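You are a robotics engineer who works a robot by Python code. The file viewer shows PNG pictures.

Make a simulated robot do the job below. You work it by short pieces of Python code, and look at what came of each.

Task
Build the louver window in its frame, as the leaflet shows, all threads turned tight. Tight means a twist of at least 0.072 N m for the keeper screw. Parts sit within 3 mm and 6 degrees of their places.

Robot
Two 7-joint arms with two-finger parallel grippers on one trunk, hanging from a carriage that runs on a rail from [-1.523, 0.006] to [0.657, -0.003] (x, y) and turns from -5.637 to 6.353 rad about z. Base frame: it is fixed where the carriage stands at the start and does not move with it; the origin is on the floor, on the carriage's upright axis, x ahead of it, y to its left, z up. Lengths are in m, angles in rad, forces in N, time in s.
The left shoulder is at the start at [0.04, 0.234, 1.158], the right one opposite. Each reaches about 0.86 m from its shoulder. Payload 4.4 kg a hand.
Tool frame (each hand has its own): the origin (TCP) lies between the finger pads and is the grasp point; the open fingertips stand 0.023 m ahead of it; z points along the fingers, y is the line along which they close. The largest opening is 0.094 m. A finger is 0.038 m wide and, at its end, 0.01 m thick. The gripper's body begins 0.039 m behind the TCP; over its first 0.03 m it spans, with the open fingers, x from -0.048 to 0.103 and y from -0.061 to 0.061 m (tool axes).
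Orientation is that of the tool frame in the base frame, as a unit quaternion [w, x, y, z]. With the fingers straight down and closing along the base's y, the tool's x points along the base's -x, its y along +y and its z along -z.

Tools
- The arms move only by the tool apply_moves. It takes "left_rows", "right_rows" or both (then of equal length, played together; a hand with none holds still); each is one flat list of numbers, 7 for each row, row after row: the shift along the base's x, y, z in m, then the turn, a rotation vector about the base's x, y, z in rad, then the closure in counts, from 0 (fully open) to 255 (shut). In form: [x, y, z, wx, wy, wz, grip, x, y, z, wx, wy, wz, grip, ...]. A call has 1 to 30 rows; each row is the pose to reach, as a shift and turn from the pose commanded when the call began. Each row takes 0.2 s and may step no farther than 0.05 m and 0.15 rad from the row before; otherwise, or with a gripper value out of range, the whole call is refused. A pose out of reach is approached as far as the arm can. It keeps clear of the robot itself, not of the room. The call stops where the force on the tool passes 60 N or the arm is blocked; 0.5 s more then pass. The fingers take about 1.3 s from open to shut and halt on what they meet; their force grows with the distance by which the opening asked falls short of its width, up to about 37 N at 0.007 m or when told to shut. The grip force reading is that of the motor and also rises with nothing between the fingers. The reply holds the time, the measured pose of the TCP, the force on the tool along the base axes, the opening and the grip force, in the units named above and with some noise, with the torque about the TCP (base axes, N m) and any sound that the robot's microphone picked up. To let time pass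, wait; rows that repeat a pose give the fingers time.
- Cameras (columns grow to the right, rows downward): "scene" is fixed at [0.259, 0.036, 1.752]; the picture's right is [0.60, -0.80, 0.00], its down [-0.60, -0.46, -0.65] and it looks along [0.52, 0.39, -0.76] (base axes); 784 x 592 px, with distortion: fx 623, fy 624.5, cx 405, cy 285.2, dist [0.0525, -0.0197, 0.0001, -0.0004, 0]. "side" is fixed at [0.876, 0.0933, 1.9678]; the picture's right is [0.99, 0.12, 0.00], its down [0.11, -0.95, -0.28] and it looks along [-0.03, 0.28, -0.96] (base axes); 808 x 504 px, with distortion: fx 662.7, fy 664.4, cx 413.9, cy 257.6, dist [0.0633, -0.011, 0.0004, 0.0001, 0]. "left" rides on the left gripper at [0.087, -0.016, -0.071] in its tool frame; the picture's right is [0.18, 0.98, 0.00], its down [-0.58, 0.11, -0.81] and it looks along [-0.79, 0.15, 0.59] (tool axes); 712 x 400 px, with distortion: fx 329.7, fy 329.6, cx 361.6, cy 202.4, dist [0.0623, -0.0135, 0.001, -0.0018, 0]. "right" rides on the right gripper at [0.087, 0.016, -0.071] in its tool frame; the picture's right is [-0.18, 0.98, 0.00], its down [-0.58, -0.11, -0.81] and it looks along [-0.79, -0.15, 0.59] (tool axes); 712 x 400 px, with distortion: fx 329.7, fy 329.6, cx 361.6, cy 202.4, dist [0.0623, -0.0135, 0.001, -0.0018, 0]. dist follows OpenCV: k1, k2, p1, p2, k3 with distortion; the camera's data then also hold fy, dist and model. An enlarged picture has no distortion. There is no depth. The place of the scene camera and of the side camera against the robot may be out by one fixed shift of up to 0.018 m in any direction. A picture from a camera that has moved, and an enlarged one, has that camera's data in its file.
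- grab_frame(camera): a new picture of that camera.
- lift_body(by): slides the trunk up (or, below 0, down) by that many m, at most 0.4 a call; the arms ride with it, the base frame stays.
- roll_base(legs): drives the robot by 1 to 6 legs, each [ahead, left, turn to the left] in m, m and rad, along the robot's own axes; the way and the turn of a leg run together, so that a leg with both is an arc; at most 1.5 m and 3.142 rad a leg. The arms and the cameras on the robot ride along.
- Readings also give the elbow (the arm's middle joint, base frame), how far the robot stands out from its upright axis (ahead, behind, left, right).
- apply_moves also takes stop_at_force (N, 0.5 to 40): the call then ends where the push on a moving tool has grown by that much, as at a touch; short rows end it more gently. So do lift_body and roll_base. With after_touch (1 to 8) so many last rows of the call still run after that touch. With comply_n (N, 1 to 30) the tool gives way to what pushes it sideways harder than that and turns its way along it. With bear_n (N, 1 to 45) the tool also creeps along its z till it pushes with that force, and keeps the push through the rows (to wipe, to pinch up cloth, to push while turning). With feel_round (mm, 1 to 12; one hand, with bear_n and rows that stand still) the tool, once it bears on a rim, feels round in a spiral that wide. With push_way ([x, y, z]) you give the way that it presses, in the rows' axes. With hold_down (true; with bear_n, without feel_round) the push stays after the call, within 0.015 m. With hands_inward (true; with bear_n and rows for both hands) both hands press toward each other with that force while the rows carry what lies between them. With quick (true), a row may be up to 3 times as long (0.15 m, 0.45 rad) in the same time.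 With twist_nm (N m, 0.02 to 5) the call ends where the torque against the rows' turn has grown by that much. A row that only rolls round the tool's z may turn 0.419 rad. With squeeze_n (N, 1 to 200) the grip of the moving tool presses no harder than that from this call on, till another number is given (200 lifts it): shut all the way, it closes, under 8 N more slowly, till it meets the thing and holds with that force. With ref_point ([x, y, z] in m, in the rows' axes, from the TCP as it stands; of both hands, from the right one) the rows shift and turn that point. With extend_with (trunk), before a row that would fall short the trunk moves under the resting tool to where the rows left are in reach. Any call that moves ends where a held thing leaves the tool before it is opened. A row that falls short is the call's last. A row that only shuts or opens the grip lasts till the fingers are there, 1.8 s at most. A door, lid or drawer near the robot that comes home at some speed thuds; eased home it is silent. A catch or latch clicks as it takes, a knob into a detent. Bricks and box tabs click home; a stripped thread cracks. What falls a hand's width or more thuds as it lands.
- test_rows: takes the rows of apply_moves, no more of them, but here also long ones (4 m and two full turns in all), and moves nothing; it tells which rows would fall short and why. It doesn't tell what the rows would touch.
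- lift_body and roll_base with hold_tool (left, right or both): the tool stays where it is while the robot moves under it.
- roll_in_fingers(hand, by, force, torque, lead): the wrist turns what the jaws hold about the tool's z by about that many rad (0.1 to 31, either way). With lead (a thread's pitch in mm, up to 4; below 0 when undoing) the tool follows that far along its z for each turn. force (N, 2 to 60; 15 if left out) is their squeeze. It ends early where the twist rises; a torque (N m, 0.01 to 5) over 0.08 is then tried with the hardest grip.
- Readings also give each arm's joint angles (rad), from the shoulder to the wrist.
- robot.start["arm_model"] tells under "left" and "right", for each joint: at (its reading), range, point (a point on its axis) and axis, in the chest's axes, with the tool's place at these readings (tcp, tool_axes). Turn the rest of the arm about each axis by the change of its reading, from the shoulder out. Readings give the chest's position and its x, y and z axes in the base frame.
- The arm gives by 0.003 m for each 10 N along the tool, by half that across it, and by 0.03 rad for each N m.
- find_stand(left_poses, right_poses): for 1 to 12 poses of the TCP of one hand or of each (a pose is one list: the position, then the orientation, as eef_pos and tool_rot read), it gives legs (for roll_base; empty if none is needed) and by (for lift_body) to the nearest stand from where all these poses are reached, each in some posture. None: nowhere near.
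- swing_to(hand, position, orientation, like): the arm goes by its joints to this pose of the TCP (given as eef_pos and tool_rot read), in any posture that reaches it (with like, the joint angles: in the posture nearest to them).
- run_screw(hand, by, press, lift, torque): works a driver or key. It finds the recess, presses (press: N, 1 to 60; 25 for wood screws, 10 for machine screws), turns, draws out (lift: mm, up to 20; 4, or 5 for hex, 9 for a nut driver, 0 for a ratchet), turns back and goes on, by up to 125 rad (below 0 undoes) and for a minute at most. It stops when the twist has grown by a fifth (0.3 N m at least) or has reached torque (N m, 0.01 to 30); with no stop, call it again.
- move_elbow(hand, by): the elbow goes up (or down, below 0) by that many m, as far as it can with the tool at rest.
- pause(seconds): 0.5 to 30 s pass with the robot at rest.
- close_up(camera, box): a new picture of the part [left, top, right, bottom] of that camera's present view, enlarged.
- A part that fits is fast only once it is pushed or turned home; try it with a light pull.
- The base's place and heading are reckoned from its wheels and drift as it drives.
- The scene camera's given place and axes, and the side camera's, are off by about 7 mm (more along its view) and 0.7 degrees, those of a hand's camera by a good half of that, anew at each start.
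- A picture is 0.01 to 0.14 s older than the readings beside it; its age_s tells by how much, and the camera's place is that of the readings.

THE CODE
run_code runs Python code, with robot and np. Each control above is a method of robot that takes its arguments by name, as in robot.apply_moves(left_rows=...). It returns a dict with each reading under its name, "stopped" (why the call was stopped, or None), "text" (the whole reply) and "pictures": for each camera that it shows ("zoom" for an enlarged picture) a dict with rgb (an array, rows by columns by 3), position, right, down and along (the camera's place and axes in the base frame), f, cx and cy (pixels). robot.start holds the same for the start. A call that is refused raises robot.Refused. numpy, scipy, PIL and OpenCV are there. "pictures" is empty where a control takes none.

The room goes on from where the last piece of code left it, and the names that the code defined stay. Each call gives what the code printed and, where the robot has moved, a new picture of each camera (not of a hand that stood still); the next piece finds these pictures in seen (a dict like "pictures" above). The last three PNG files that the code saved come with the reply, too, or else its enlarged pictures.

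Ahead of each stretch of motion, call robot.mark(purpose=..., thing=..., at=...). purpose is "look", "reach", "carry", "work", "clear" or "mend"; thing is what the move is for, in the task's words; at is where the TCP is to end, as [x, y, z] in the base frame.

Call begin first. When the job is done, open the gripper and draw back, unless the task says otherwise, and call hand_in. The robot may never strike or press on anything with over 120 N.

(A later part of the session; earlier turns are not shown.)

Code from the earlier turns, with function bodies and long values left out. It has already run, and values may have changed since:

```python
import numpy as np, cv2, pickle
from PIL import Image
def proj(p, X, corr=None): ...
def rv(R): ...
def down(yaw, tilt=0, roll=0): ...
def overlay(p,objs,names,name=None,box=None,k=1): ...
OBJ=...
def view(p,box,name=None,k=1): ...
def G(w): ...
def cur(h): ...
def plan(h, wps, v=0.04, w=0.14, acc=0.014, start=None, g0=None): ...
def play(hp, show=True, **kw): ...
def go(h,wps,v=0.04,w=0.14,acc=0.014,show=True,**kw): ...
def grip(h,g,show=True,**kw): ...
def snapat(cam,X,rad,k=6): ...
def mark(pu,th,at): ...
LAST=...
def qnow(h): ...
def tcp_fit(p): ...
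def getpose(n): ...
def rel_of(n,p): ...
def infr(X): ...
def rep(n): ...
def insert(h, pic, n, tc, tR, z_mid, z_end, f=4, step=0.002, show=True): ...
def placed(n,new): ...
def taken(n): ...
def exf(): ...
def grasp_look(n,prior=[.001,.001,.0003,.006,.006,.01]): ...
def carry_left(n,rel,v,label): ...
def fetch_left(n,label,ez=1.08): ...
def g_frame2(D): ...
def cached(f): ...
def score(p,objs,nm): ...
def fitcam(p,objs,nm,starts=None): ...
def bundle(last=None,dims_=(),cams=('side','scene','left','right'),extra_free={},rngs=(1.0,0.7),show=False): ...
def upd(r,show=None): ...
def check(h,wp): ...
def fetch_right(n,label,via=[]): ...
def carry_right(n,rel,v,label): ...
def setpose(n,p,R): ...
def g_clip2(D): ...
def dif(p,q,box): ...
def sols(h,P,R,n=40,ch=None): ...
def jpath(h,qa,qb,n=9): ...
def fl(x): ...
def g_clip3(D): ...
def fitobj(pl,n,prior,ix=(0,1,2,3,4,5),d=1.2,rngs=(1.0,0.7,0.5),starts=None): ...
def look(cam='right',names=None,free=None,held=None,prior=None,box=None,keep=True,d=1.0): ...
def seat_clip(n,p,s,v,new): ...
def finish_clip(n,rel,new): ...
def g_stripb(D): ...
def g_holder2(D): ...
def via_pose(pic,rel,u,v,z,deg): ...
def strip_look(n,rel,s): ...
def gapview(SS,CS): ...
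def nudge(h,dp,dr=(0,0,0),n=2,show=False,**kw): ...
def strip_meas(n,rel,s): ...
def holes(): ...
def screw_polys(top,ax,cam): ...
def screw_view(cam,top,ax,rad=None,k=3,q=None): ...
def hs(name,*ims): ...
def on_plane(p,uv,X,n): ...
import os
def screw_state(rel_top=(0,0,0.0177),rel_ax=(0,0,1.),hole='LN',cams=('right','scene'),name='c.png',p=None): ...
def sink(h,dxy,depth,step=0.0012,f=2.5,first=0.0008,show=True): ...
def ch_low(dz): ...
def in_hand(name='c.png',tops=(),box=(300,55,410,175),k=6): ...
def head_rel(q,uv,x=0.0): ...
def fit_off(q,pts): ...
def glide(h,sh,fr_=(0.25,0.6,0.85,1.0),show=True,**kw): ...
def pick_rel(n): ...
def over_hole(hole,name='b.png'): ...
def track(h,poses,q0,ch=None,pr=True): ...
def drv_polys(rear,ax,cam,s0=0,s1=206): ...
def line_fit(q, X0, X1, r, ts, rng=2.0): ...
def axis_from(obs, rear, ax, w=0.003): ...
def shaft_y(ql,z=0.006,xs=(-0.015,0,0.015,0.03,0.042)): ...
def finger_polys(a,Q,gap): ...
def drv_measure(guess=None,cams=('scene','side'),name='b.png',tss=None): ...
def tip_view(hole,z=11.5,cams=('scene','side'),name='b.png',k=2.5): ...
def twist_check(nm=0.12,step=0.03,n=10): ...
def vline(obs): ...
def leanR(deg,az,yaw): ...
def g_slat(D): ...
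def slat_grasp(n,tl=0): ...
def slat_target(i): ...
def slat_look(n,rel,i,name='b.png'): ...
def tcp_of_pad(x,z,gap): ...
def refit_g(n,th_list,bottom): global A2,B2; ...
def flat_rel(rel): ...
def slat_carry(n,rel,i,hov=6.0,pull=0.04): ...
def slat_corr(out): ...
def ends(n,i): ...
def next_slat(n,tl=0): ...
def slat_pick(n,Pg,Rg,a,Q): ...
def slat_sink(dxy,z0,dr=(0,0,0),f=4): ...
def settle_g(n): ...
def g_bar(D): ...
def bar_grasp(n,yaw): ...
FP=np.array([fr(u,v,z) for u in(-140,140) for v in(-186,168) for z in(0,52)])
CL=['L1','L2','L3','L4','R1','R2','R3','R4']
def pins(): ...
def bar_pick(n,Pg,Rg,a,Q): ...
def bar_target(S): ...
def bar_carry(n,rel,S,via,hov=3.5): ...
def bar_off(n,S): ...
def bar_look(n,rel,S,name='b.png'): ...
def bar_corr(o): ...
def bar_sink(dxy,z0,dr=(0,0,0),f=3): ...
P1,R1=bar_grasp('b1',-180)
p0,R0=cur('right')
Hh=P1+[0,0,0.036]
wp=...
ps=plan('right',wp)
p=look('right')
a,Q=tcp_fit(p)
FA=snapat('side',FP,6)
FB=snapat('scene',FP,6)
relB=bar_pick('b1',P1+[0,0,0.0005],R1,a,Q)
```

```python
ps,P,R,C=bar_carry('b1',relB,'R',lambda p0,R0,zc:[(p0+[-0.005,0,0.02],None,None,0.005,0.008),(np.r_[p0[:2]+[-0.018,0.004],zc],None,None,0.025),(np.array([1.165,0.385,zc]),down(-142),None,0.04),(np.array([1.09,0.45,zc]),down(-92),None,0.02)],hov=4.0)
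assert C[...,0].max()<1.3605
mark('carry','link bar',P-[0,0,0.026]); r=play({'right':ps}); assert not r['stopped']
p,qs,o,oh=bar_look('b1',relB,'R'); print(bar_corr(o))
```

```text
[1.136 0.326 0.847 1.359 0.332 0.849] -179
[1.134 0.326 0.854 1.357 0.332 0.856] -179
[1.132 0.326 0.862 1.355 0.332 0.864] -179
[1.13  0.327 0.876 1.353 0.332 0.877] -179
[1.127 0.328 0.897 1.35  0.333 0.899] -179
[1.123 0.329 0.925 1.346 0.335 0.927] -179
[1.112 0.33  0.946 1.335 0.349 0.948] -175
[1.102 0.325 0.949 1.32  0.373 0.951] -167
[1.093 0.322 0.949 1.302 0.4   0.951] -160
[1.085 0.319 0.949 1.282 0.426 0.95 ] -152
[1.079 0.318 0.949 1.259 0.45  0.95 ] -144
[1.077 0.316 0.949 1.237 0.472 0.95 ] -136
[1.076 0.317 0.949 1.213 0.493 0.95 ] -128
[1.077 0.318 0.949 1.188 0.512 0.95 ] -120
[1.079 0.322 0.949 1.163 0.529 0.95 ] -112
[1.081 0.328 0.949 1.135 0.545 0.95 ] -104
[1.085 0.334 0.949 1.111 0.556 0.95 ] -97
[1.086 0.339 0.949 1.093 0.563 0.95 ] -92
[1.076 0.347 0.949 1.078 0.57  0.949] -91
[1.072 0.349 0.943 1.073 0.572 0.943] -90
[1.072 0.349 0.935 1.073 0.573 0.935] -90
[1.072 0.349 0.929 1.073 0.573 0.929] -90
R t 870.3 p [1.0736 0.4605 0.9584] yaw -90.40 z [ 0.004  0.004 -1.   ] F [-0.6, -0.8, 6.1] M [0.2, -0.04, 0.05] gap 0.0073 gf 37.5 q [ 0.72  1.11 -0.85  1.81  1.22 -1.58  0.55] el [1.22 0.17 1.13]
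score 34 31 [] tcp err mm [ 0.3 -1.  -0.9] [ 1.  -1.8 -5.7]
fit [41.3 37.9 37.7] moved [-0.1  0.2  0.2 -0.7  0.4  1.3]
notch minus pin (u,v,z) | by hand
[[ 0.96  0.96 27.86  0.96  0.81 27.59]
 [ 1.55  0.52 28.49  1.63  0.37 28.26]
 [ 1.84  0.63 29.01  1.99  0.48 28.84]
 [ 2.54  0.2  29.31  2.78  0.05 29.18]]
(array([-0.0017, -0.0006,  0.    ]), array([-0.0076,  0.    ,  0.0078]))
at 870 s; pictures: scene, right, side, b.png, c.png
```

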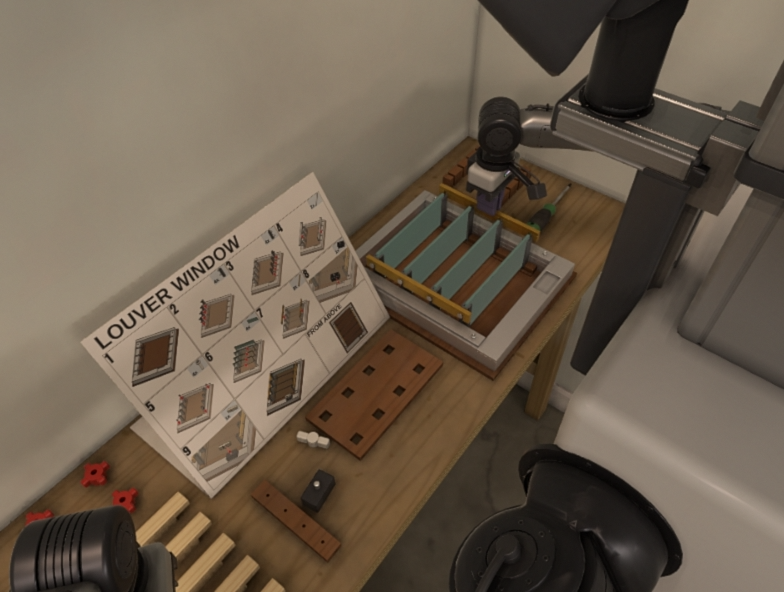

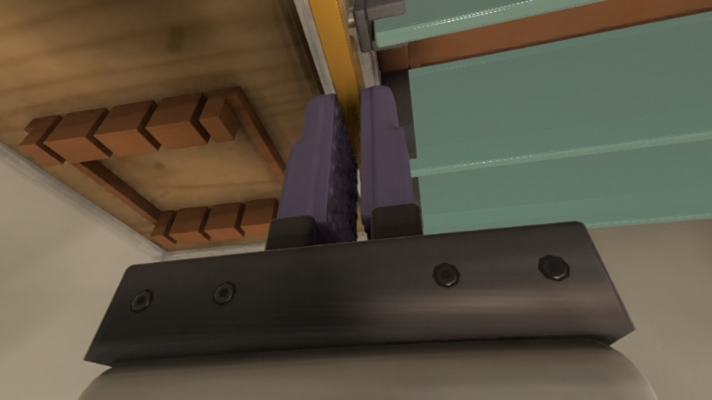

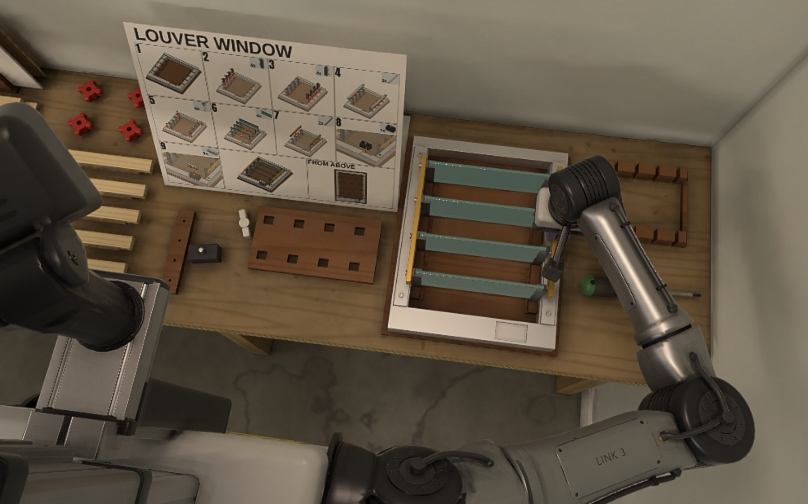

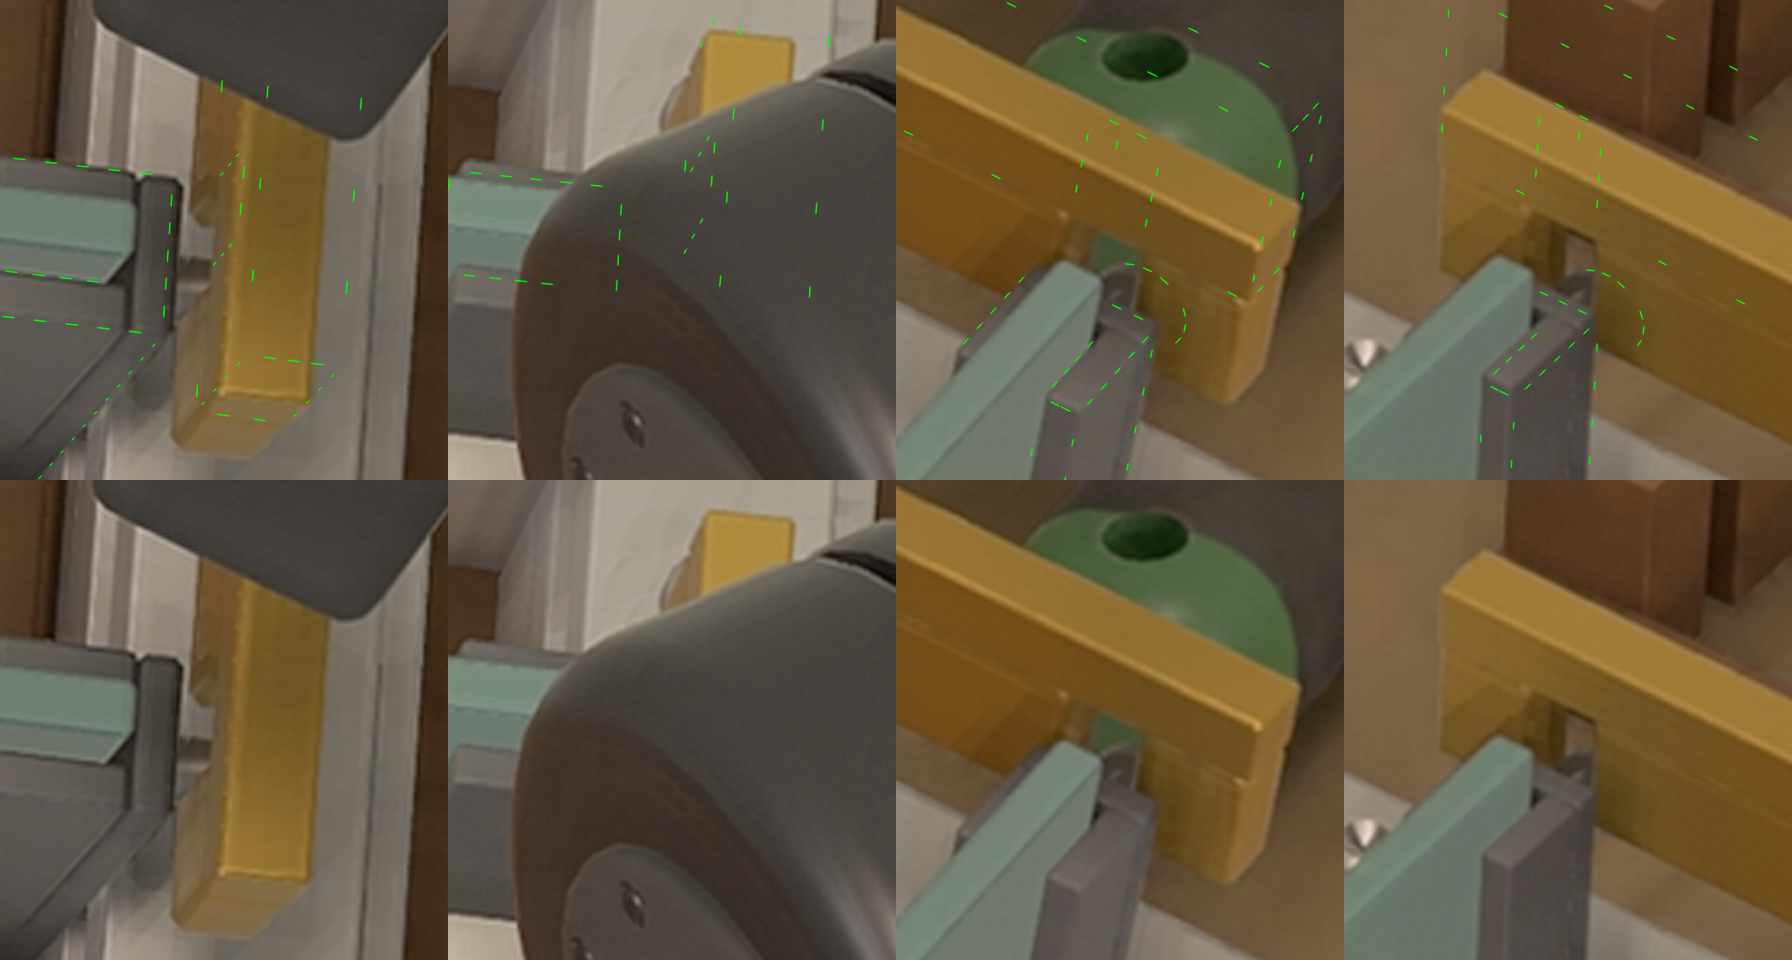

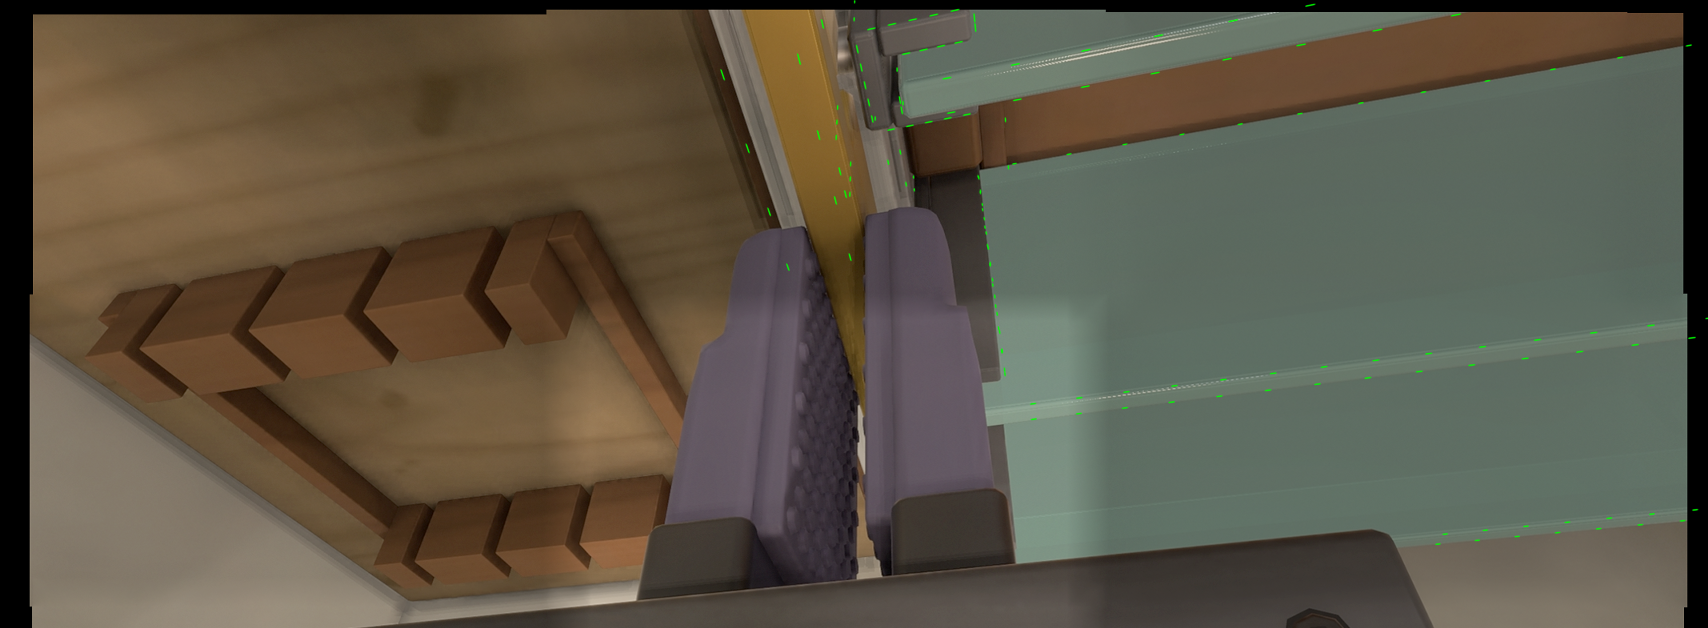

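```python
x0=OBJ['b1'][1].copy(); best=None
for dz in(-0.009,-0.011,-0.013,-0.015):
    for ry in(-0.02,0,0.02):
        OBJ['b1'][1][:]=x0; OBJ['b1'][1][2]+=dz; OBJ['b1'][1][3:5]+=np.array([0,ry])
        sc=fitobj(qs,'b1',[0.002,0.002,0.002,0.02,0.02,0.01],(0,1,2,3,4,5),d=1.0)
        if best is None or sc[0]>best[0]: best=(sc[0],OBJ['b1'][1].copy())
OBJ['b1'][1][:]=best[1]; print(best); p['there'].add('b1')
sc=fitobj(qs+[p],'b1',[0.001,0.001,0.001,0.02,0.004,0.004],(0,1,2,3,4,5),d=0.5); print(OBJ['b1'][1])
print(bar_off('b1','R').round(2)); rel=rel_of('b1',p); print((rel[0]*1e3).round(1),rel[1].round(3))
def bar_imgs(n,S,qs,p,name='b.png'):
    ims=[]
    for q in qs:
        for cl in(S+'1',S+'4'):
            k,Rk=getpose(cl); u=proj(q,k+Rk@[0.012,0,0.002]); b=[u[0]-70,u[1]-80,u[0]+70,u[1]+70]; v=view(q,b,None,3.2); overlay(q,OBJ,[n,cl],'t.png',b,3.2); ims.append(np.array(Image.open('t.png')))
    hs(name,*ims); os.remove('t.png'); overlay(p,OBJ,[m for m in OBJ if m[0] in 'LRgfbk'],'c.png',[700,0,1500,600],1.5)
bar_imgs('b1','R',qs,p)
u=proj(qs[1],cur('right')[0]); view(qs[1],[u[0]-330,u[1]-150,u[0]+330,u[1]+280],'a.png',2.5)
print(LAST['text'])
```

```text
(np.float64(91.0), array([ 1.0743,  0.4617,  0.9375,  0.0065, -0.0296,  1.5623]))
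[ 1.0741  0.4616  0.9377  0.0064 -0.0294  1.5624]
[[ 1.69  1.21 12.62]
 [ 2.09  0.77 13.09]
 [ 2.17  0.88 13.47]
 [ 2.68  0.46 13.62]]
[-2.  -0.  19.8] [[-1.     0.004  0.001]
 [ 0.004  1.     0.023]
 [-0.001  0.023 -1.   ]]
time_s: 870.3
left_eef_pos: [0.2405, 0.3601, 1.04]
left_tool_rot: [0.001, -0.462, 0.887, 0.0]
left_force: [0.0, -0.1, 0.9]
left_ft_torque: [-0.01, 0.01, 0.0]
left_finger_gap: 0.0222
left_gripper_force: 0.1
left_joint angles: [1.012, 1.517, -1.166, 2.224, 1.452, -1.464, 0.115]
left_elbow: [0.048, 0.0985, 1.2391]
right_eef_pos: [1.0736, 0.4605, 0.9584]
right_tool_rot: [0.003, -0.705, 0.71, 0.0]
right_force: [-0.6, -0.8, 6.1]
right_ft_torque: [0.2, -0.04, 0.05]
right_finger_gap: 0.0073
right_gripper_force: 37.5
right_joint angles: [0.723, 1.11, -0.853, 1.808, 1.216, -1.58, 0.553]
right_elbow: [1.218, 0.1663, 1.1281]
right joints allow a turn about the tool's z of: [2.618, -3.491]
trunk travel left (down, up): [-0.473, 0.297]
robot x, y, heading: [0.6507, -0.0039, 1.55]
stands out: [0.524, 0.094, 0.678, 0.64]
chest position: [0.653, -0.0023, 1.2552]
chest axes: [[0.0204, 0.9998, 0.0002], [-0.9998, 0.0204, -0.0004], [-0.0004, -0.0002, 1.0]]
at 870 s; pictures: b.png, c.png, a.png
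```

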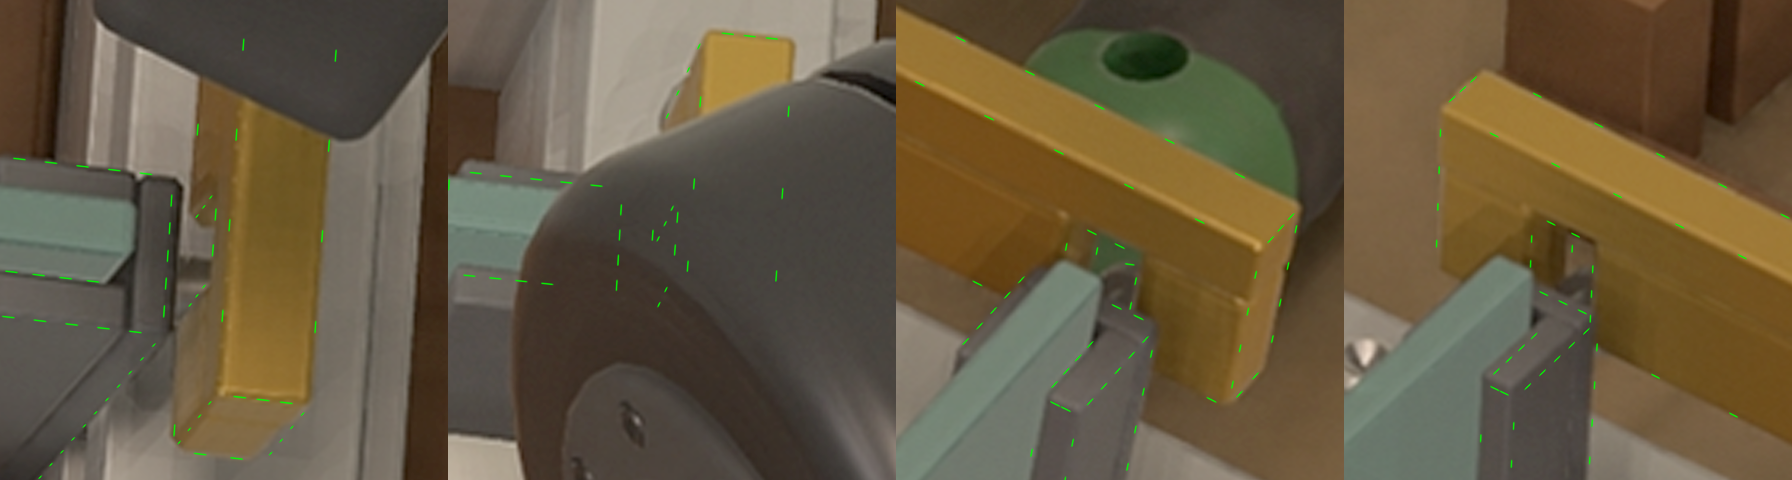

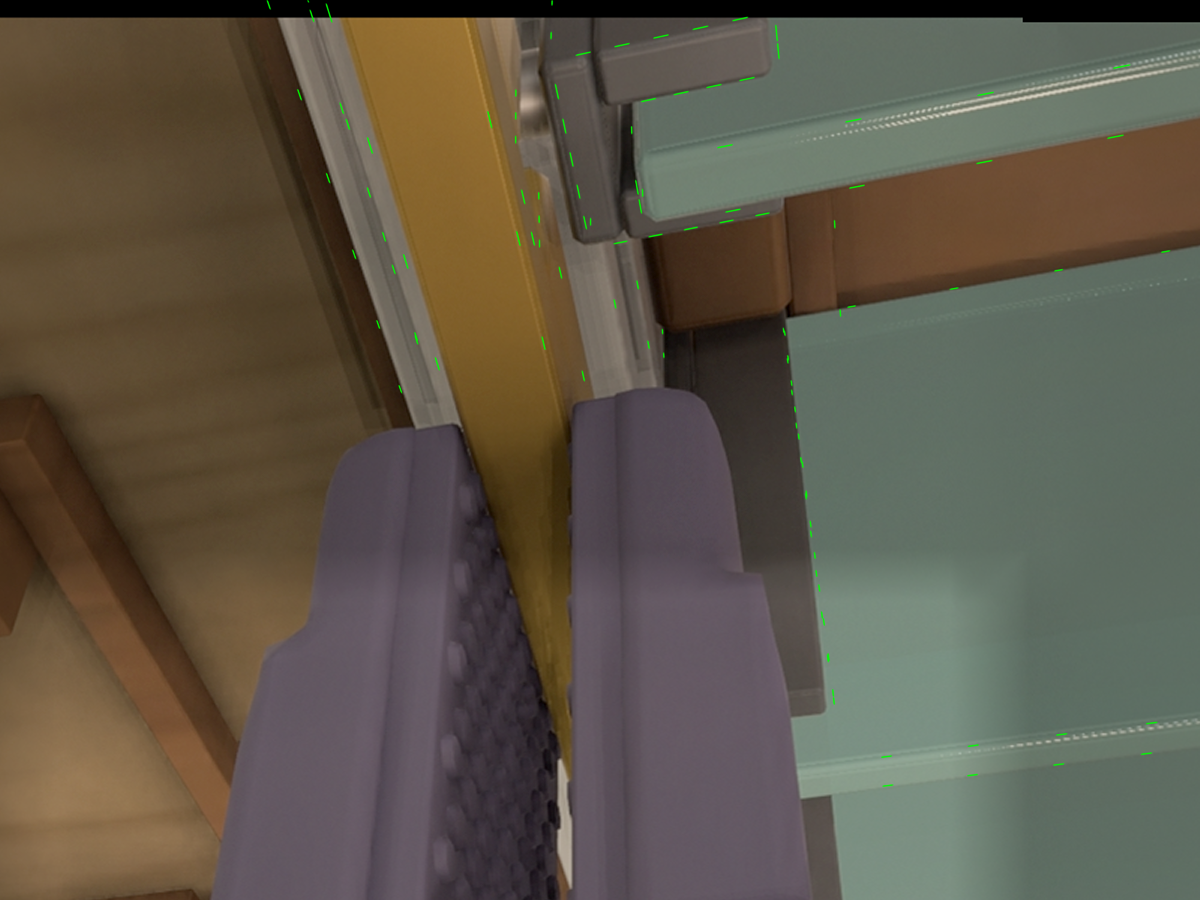

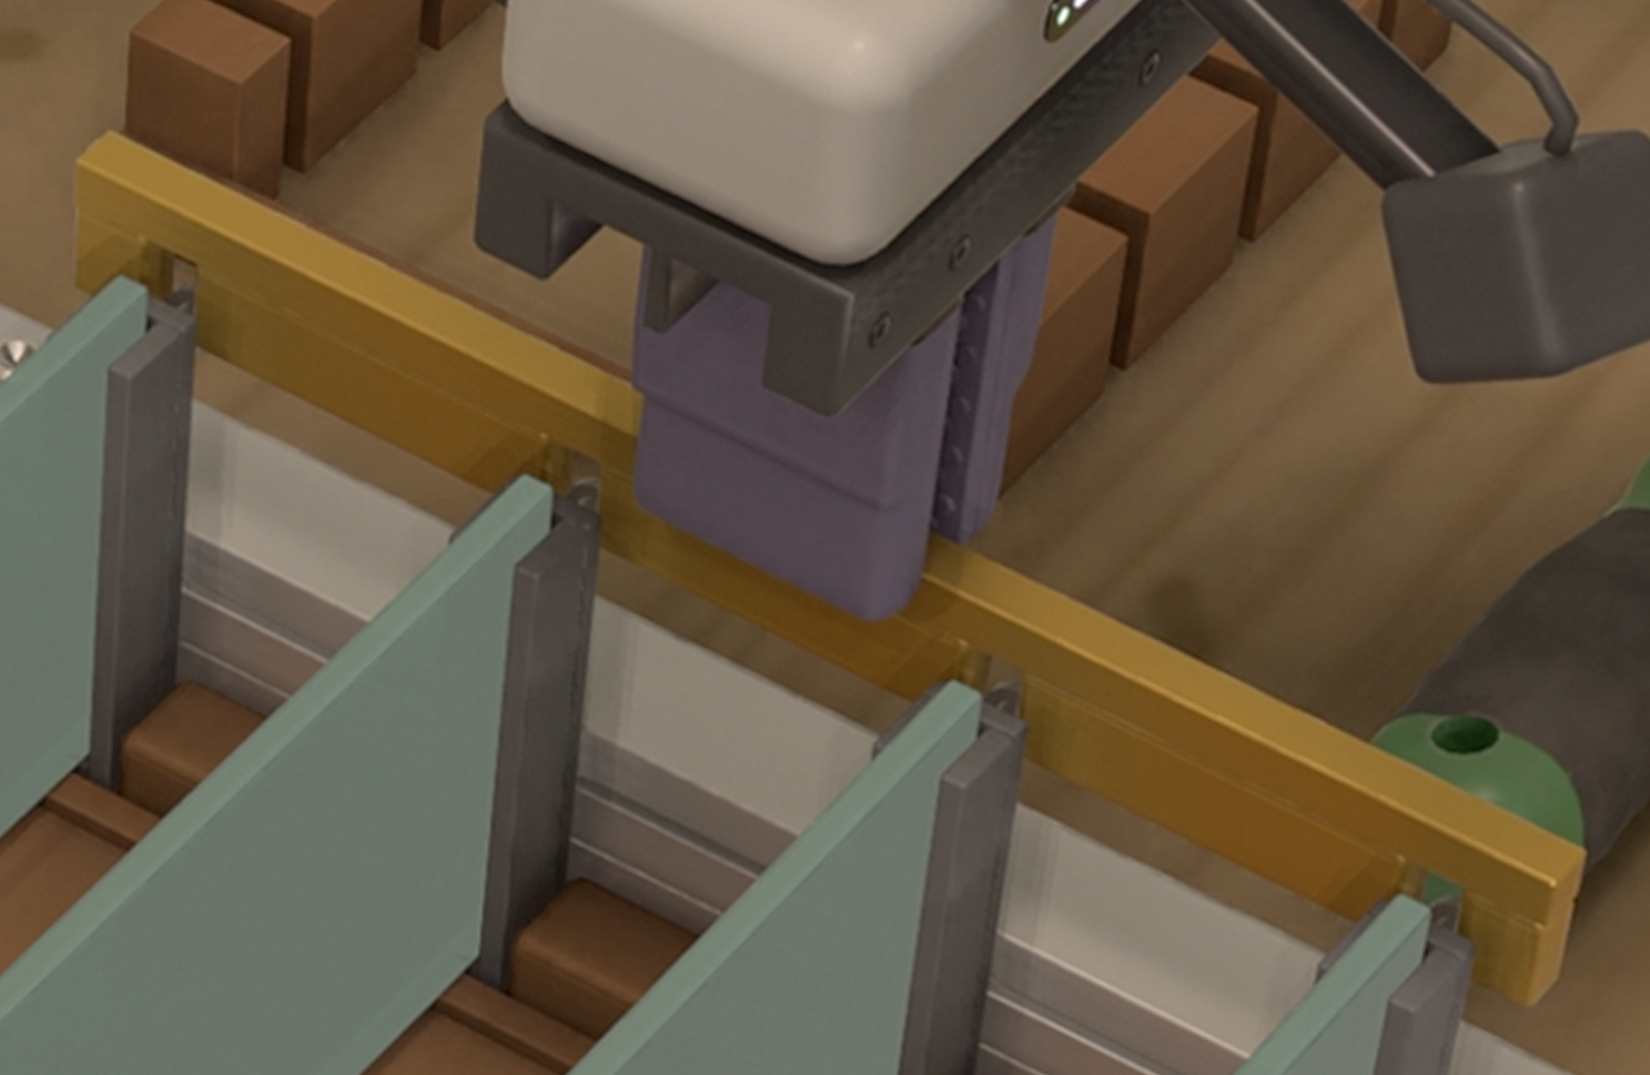

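```python
relB=rel; mark('mend','link bar',cur('right')[0]+[-0.0023,-0.0008,-0.013])
rows=[0,0,0.0013,0,0,0,255, 0,0,0.0025,0,0,0,255, -0.0012,-0.0004,0.0025,-0.002,0,0.0025,255, -0.0023,-0.0008,0.0025,-0.004,0,0.005,255]
r=upd(robot.apply_moves(right_rows=[float(x) for x in rows]),'right')
p,qs,o,oh=bar_look('b1',relB,'R'); print(bar_corr(o),OBJ['b1'][1])
```

```text
R t 871.5 p [1.0711 0.4596 0.9592] yaw -90.24 z [ 0.007  0.004 -1.   ] F [0.9, 0.4, 2.8] M [0.3, -0.09, -0.16] gap 0.0073 gf 36.9 q [ 0.72  1.11 -0.85  1.82  1.22 -1.58  0.56] el [1.22 0.17 1.13]
score 44 23 [] tcp err mm [ 0.6 -1.3 -0.9] [-2.2 -0.1 -2.4]
fit [89.2 88.5 87.9] moved [ 0.  -0.1 -0.8  2.9 -1.  -2.8]
notch minus pin (u,v,z) | by hand
[[-0.17 -0.16 12.64  0.08 -0.11 13.74]
 [ 0.01 -0.6  13.1   0.08 -0.55 14.01]
 [-0.12 -0.48 13.47 -0.22 -0.43 14.18]
 [ 0.17 -0.9  13.61 -0.11 -0.85 14.13]]
(array([0.    , 0.0005, 0.    ]), array([-0.0051,  0.    ,  0.0014])) [ 1.0719  0.4603  0.9377  0.0063 -0.0315  1.5657]
at 872 s; pictures: scene, side, b.png, c.png
```

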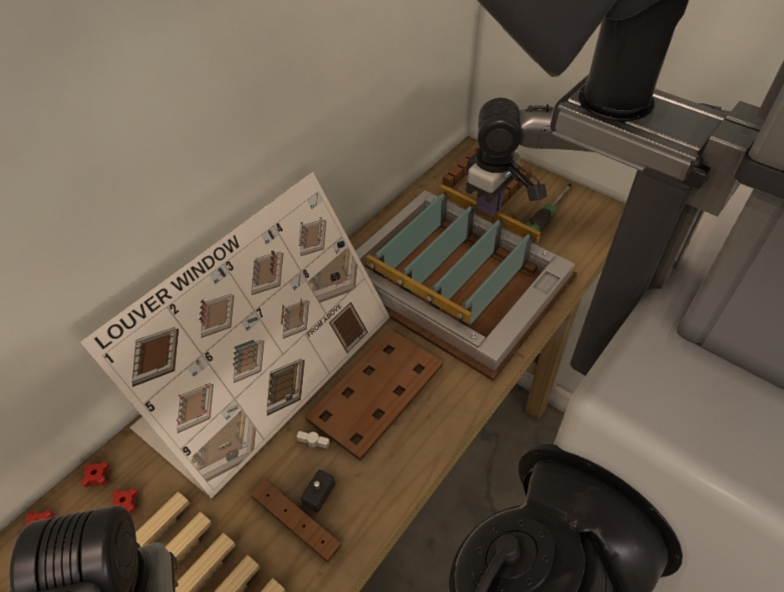

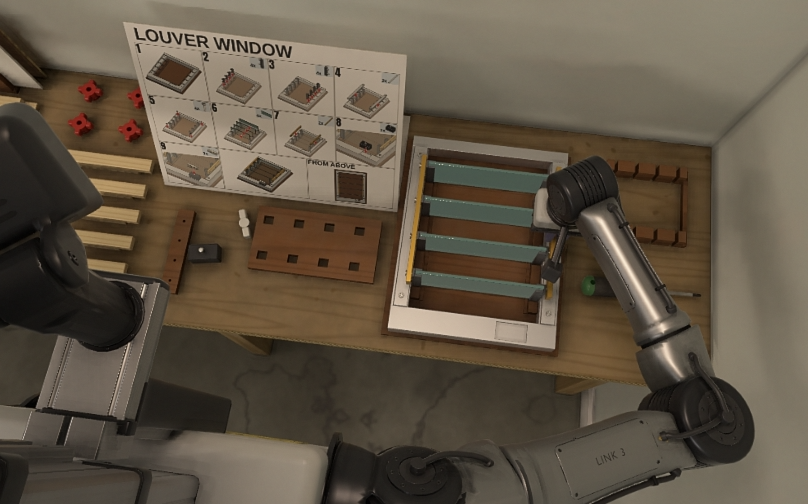

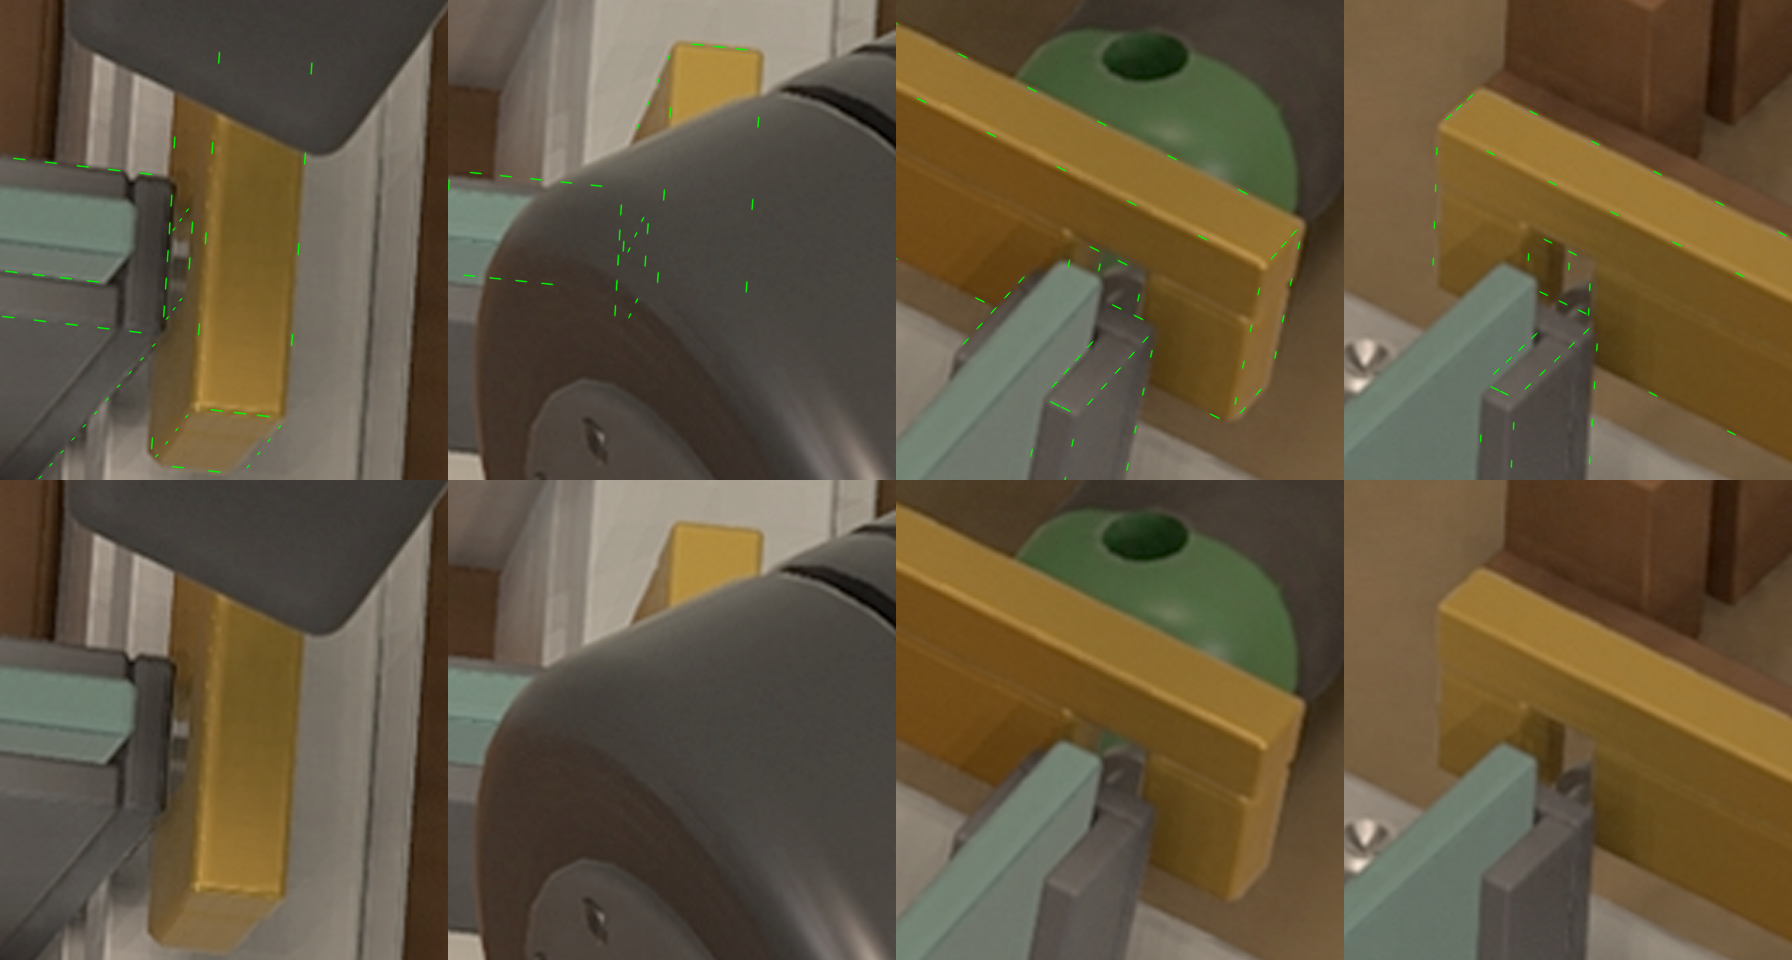

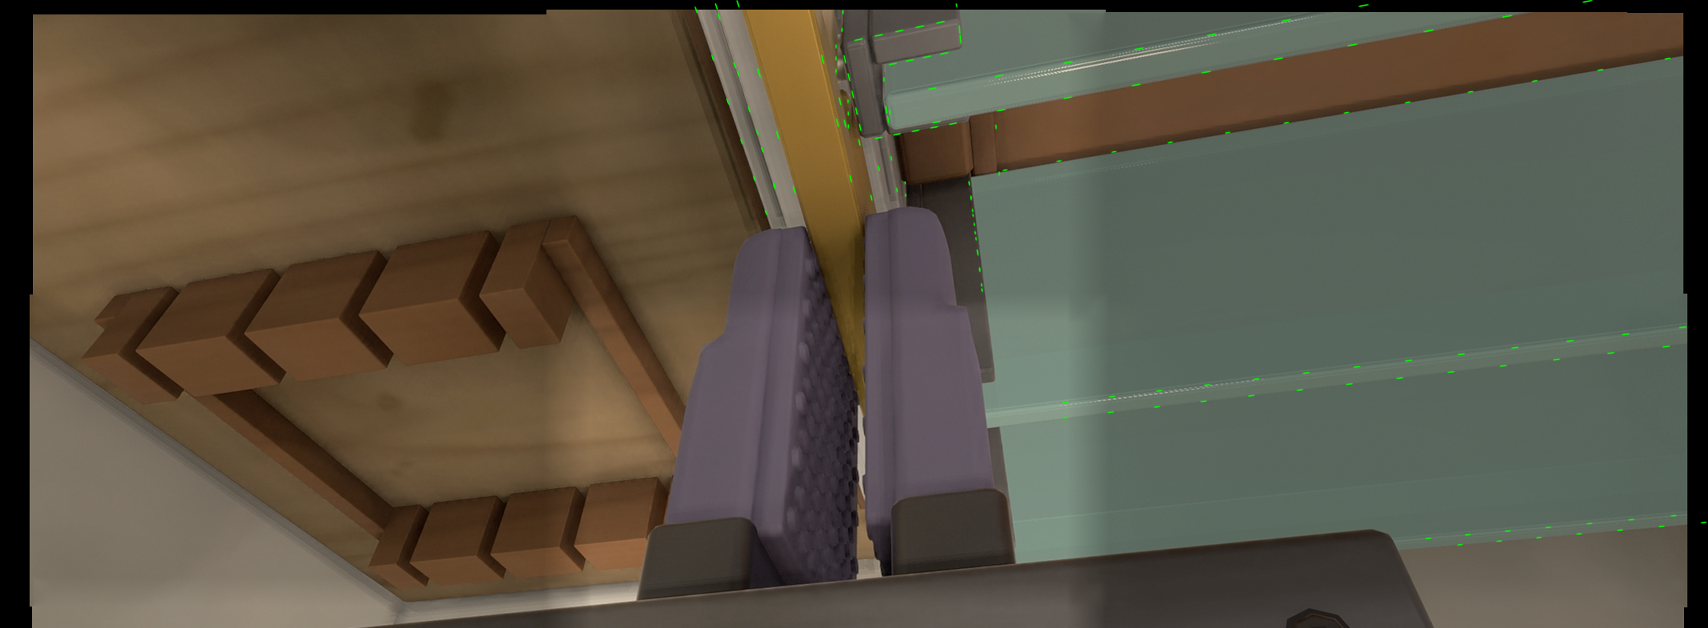

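```python
relB=rel_of('b1',p)
rows=[0,0,0.0014,0.002,0,0,255, -0.0005,0.0004,0.0016,0.002,0,0.003,255]
r=upd(robot.apply_moves(right_rows=[float(x) for x in rows]),'right')
p,qs,o,oh=bar_look('b1',relB,'R'); print(bar_corr(o),OBJ['b1'][1])
for n in CL[4:]: s=fitobj(qs,n,[0.0006,0.0006,0.0003,0.008,0.008,0.01],d=0.6)
pins(); print(bar_off('b1','R').round(2))
```

```text
R t 872.4 p [1.0705 0.4583 0.9598] yaw -90.00 z [ 0.007 -0.007 -1.   ] F [0.3, 0.2, -0.9] M [-0.04, -0.05, 0.01] gap 0.0069 gf 37.0 q [ 0.73  1.1  -0.86  1.81  1.22 -1.59  0.55] el [1.21 0.17 1.13]
score 42 29 [] tcp err mm [ 0.1  0.4 -1.8] [-3.3  2.7 -2. ]
fit [90.4 89.6 89.4] moved [ 0.   0.1  0.   1.1 -0.6 -0.2]
notch minus pin (u,v,z) | by hand
[[-0.9   0.04 13.45 -0.91 -0.11 13.55]
 [-1.01 -0.4  13.19 -1.03 -0.55 13.21]
 [-1.42 -0.29 12.83 -1.45 -0.44 12.79]
 [-1.41 -0.71 12.25 -1.45 -0.86 12.13]]
(array([0.0012, 0.0003, 0.    ]), array([ 0.0062,  0.    , -0.003 ])) [ 1.0708  0.4606  0.9374 -0.0048 -0.0292  1.5703]
L1 [-107.57  -95.86   32.21] [-119.55  -95.85   32.24] [-0.001  0.002  3.135]
L2 [-108.21  -32.21   32.28] [-120.18  -32.2    32.26] [ 0.003 -0.002  3.136]
L3 [-108.46   32.01   32.08] [-120.43   31.99   32.07] [ 0.003 -0.001  3.138]
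L4 [-108.34   95.93   32.26] [-120.31   95.84   32.27] [0.003 0.001 3.144]
R1 [108.49 -96.06  31.83] [120.46 -95.96  31.85] [-0.004 -0.001  0.003]
R2 [108.01 -31.8   32.38] [119.98 -31.68  32.46] [-0.001 -0.006  0.005]
R3 [107.86  32.19  32.39] [119.83  32.32  32.41] [-0.001 -0.001  0.005]
R4 [107.75  96.61  32.02] [119.72  96.79  32.06] [ 0.001 -0.004  0.01 ]
[[-0.68 -0.13 14.05]
 [-0.48 -0.4  13.16]
 [-0.63 -0.4  12.87]
 [-0.81 -0.84 12.93]]
at 872 s; pictures: scene, side, b.png, c.png
```

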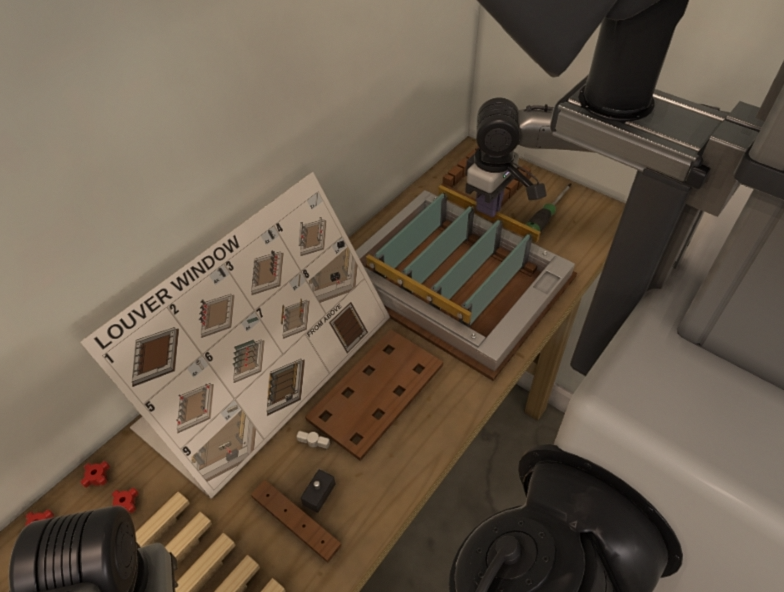

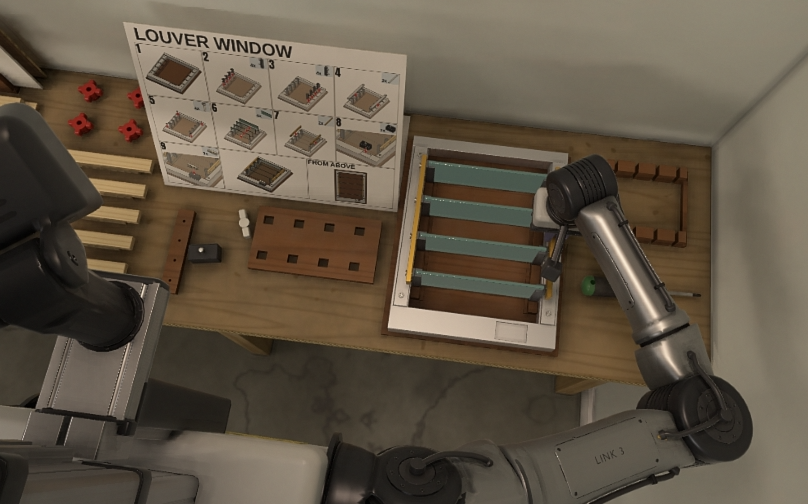

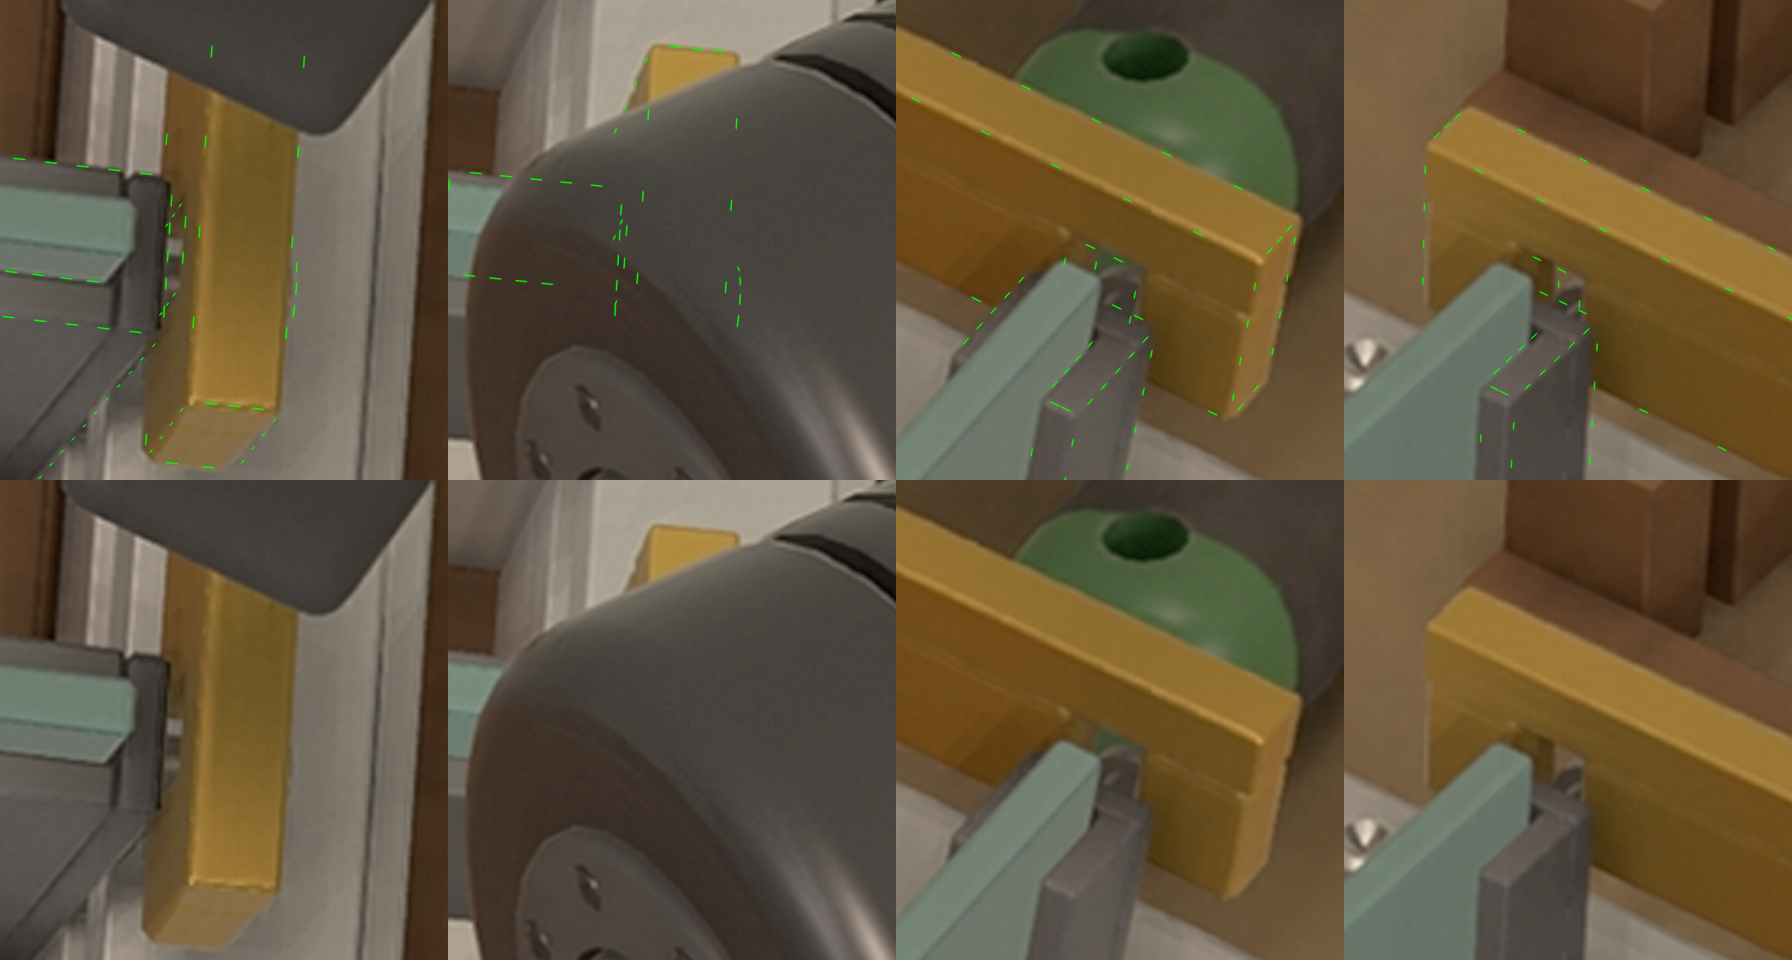

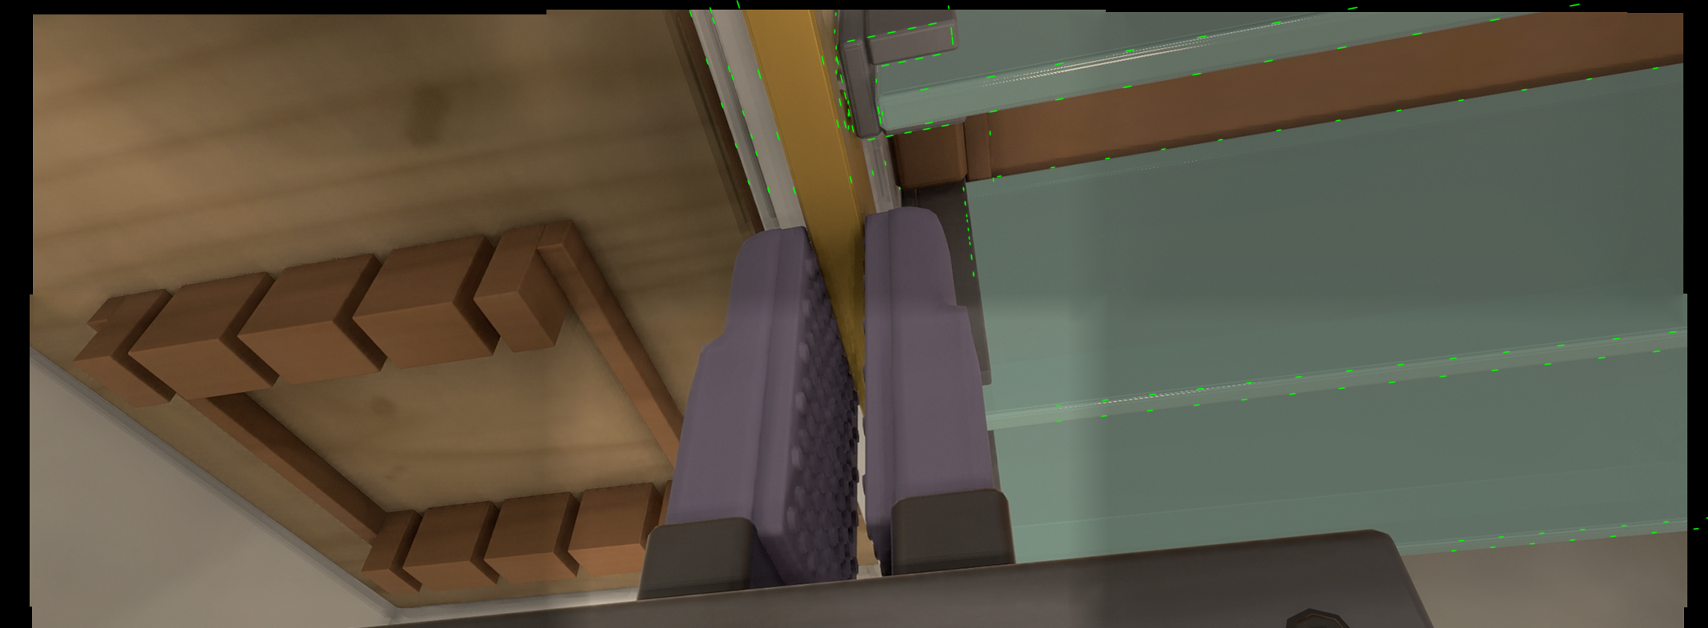

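```python
relB=rel_of('b1',p); mark('carry','link bar',cur('right')[0]+[0.0006,0.0004,-0.0135])
z=list(np.arange(0.001,0.0065,0.0013))+list(np.arange(0.008,0.0165,0.002)); rows=[]
for zz in z:
    k=min(1,max(0,(zz-0.002)/0.007)); rows+=[0.0007*k,0.0003,-zz,0.004*min(1,zz/0.004),0,0,255]
r=upd(robot.apply_moves(right_rows=[float(x) for x in rows],stop_at_force=3.5),'right')
p,qs,o,oh=bar_look('b1',relB,'R'); print(OBJ['b1'][1])
```

```text
R t 875.2 p [1.0718 0.46   0.946 ] yaw -89.92 z [ 0.003 -0.006 -1.   ] F [0.6, -0.3, -0.4] M [0.06, 0.0, 0.02] gap 0.0069 gf 37.3 q [ 0.73  1.1  -0.89  1.79  1.21 -1.55  0.55] el [1.21 0.17 1.13]
  stopped: stopped in row 10 (right hand): the force on the tool changed by as much as was asked {}
score 55 36 [] tcp err mm [-0.6 -0.3 -1.2] [ 0.  -2.1 -4.4]
fit [77.2 77.2 76.6] moved [-0.  -0.1  0.2 -0.4 -0.4  0.7]
notch minus pin (u,v,z) | by hand
[[-0.14  0.86  0.6  -0.17  0.99  0.4 ]
 [ 0.08  0.59 -0.01  0.08  0.72 -0.18]
 [-0.05  0.59 -0.03  0.    0.73 -0.17]
 [-0.21  0.15  0.3  -0.12  0.29  0.18]]
[ 1.0713  0.4615  0.9244 -0.0005 -0.0302  1.5699]
at 875 s; pictures: scene, right, side, b.png, c.png
```

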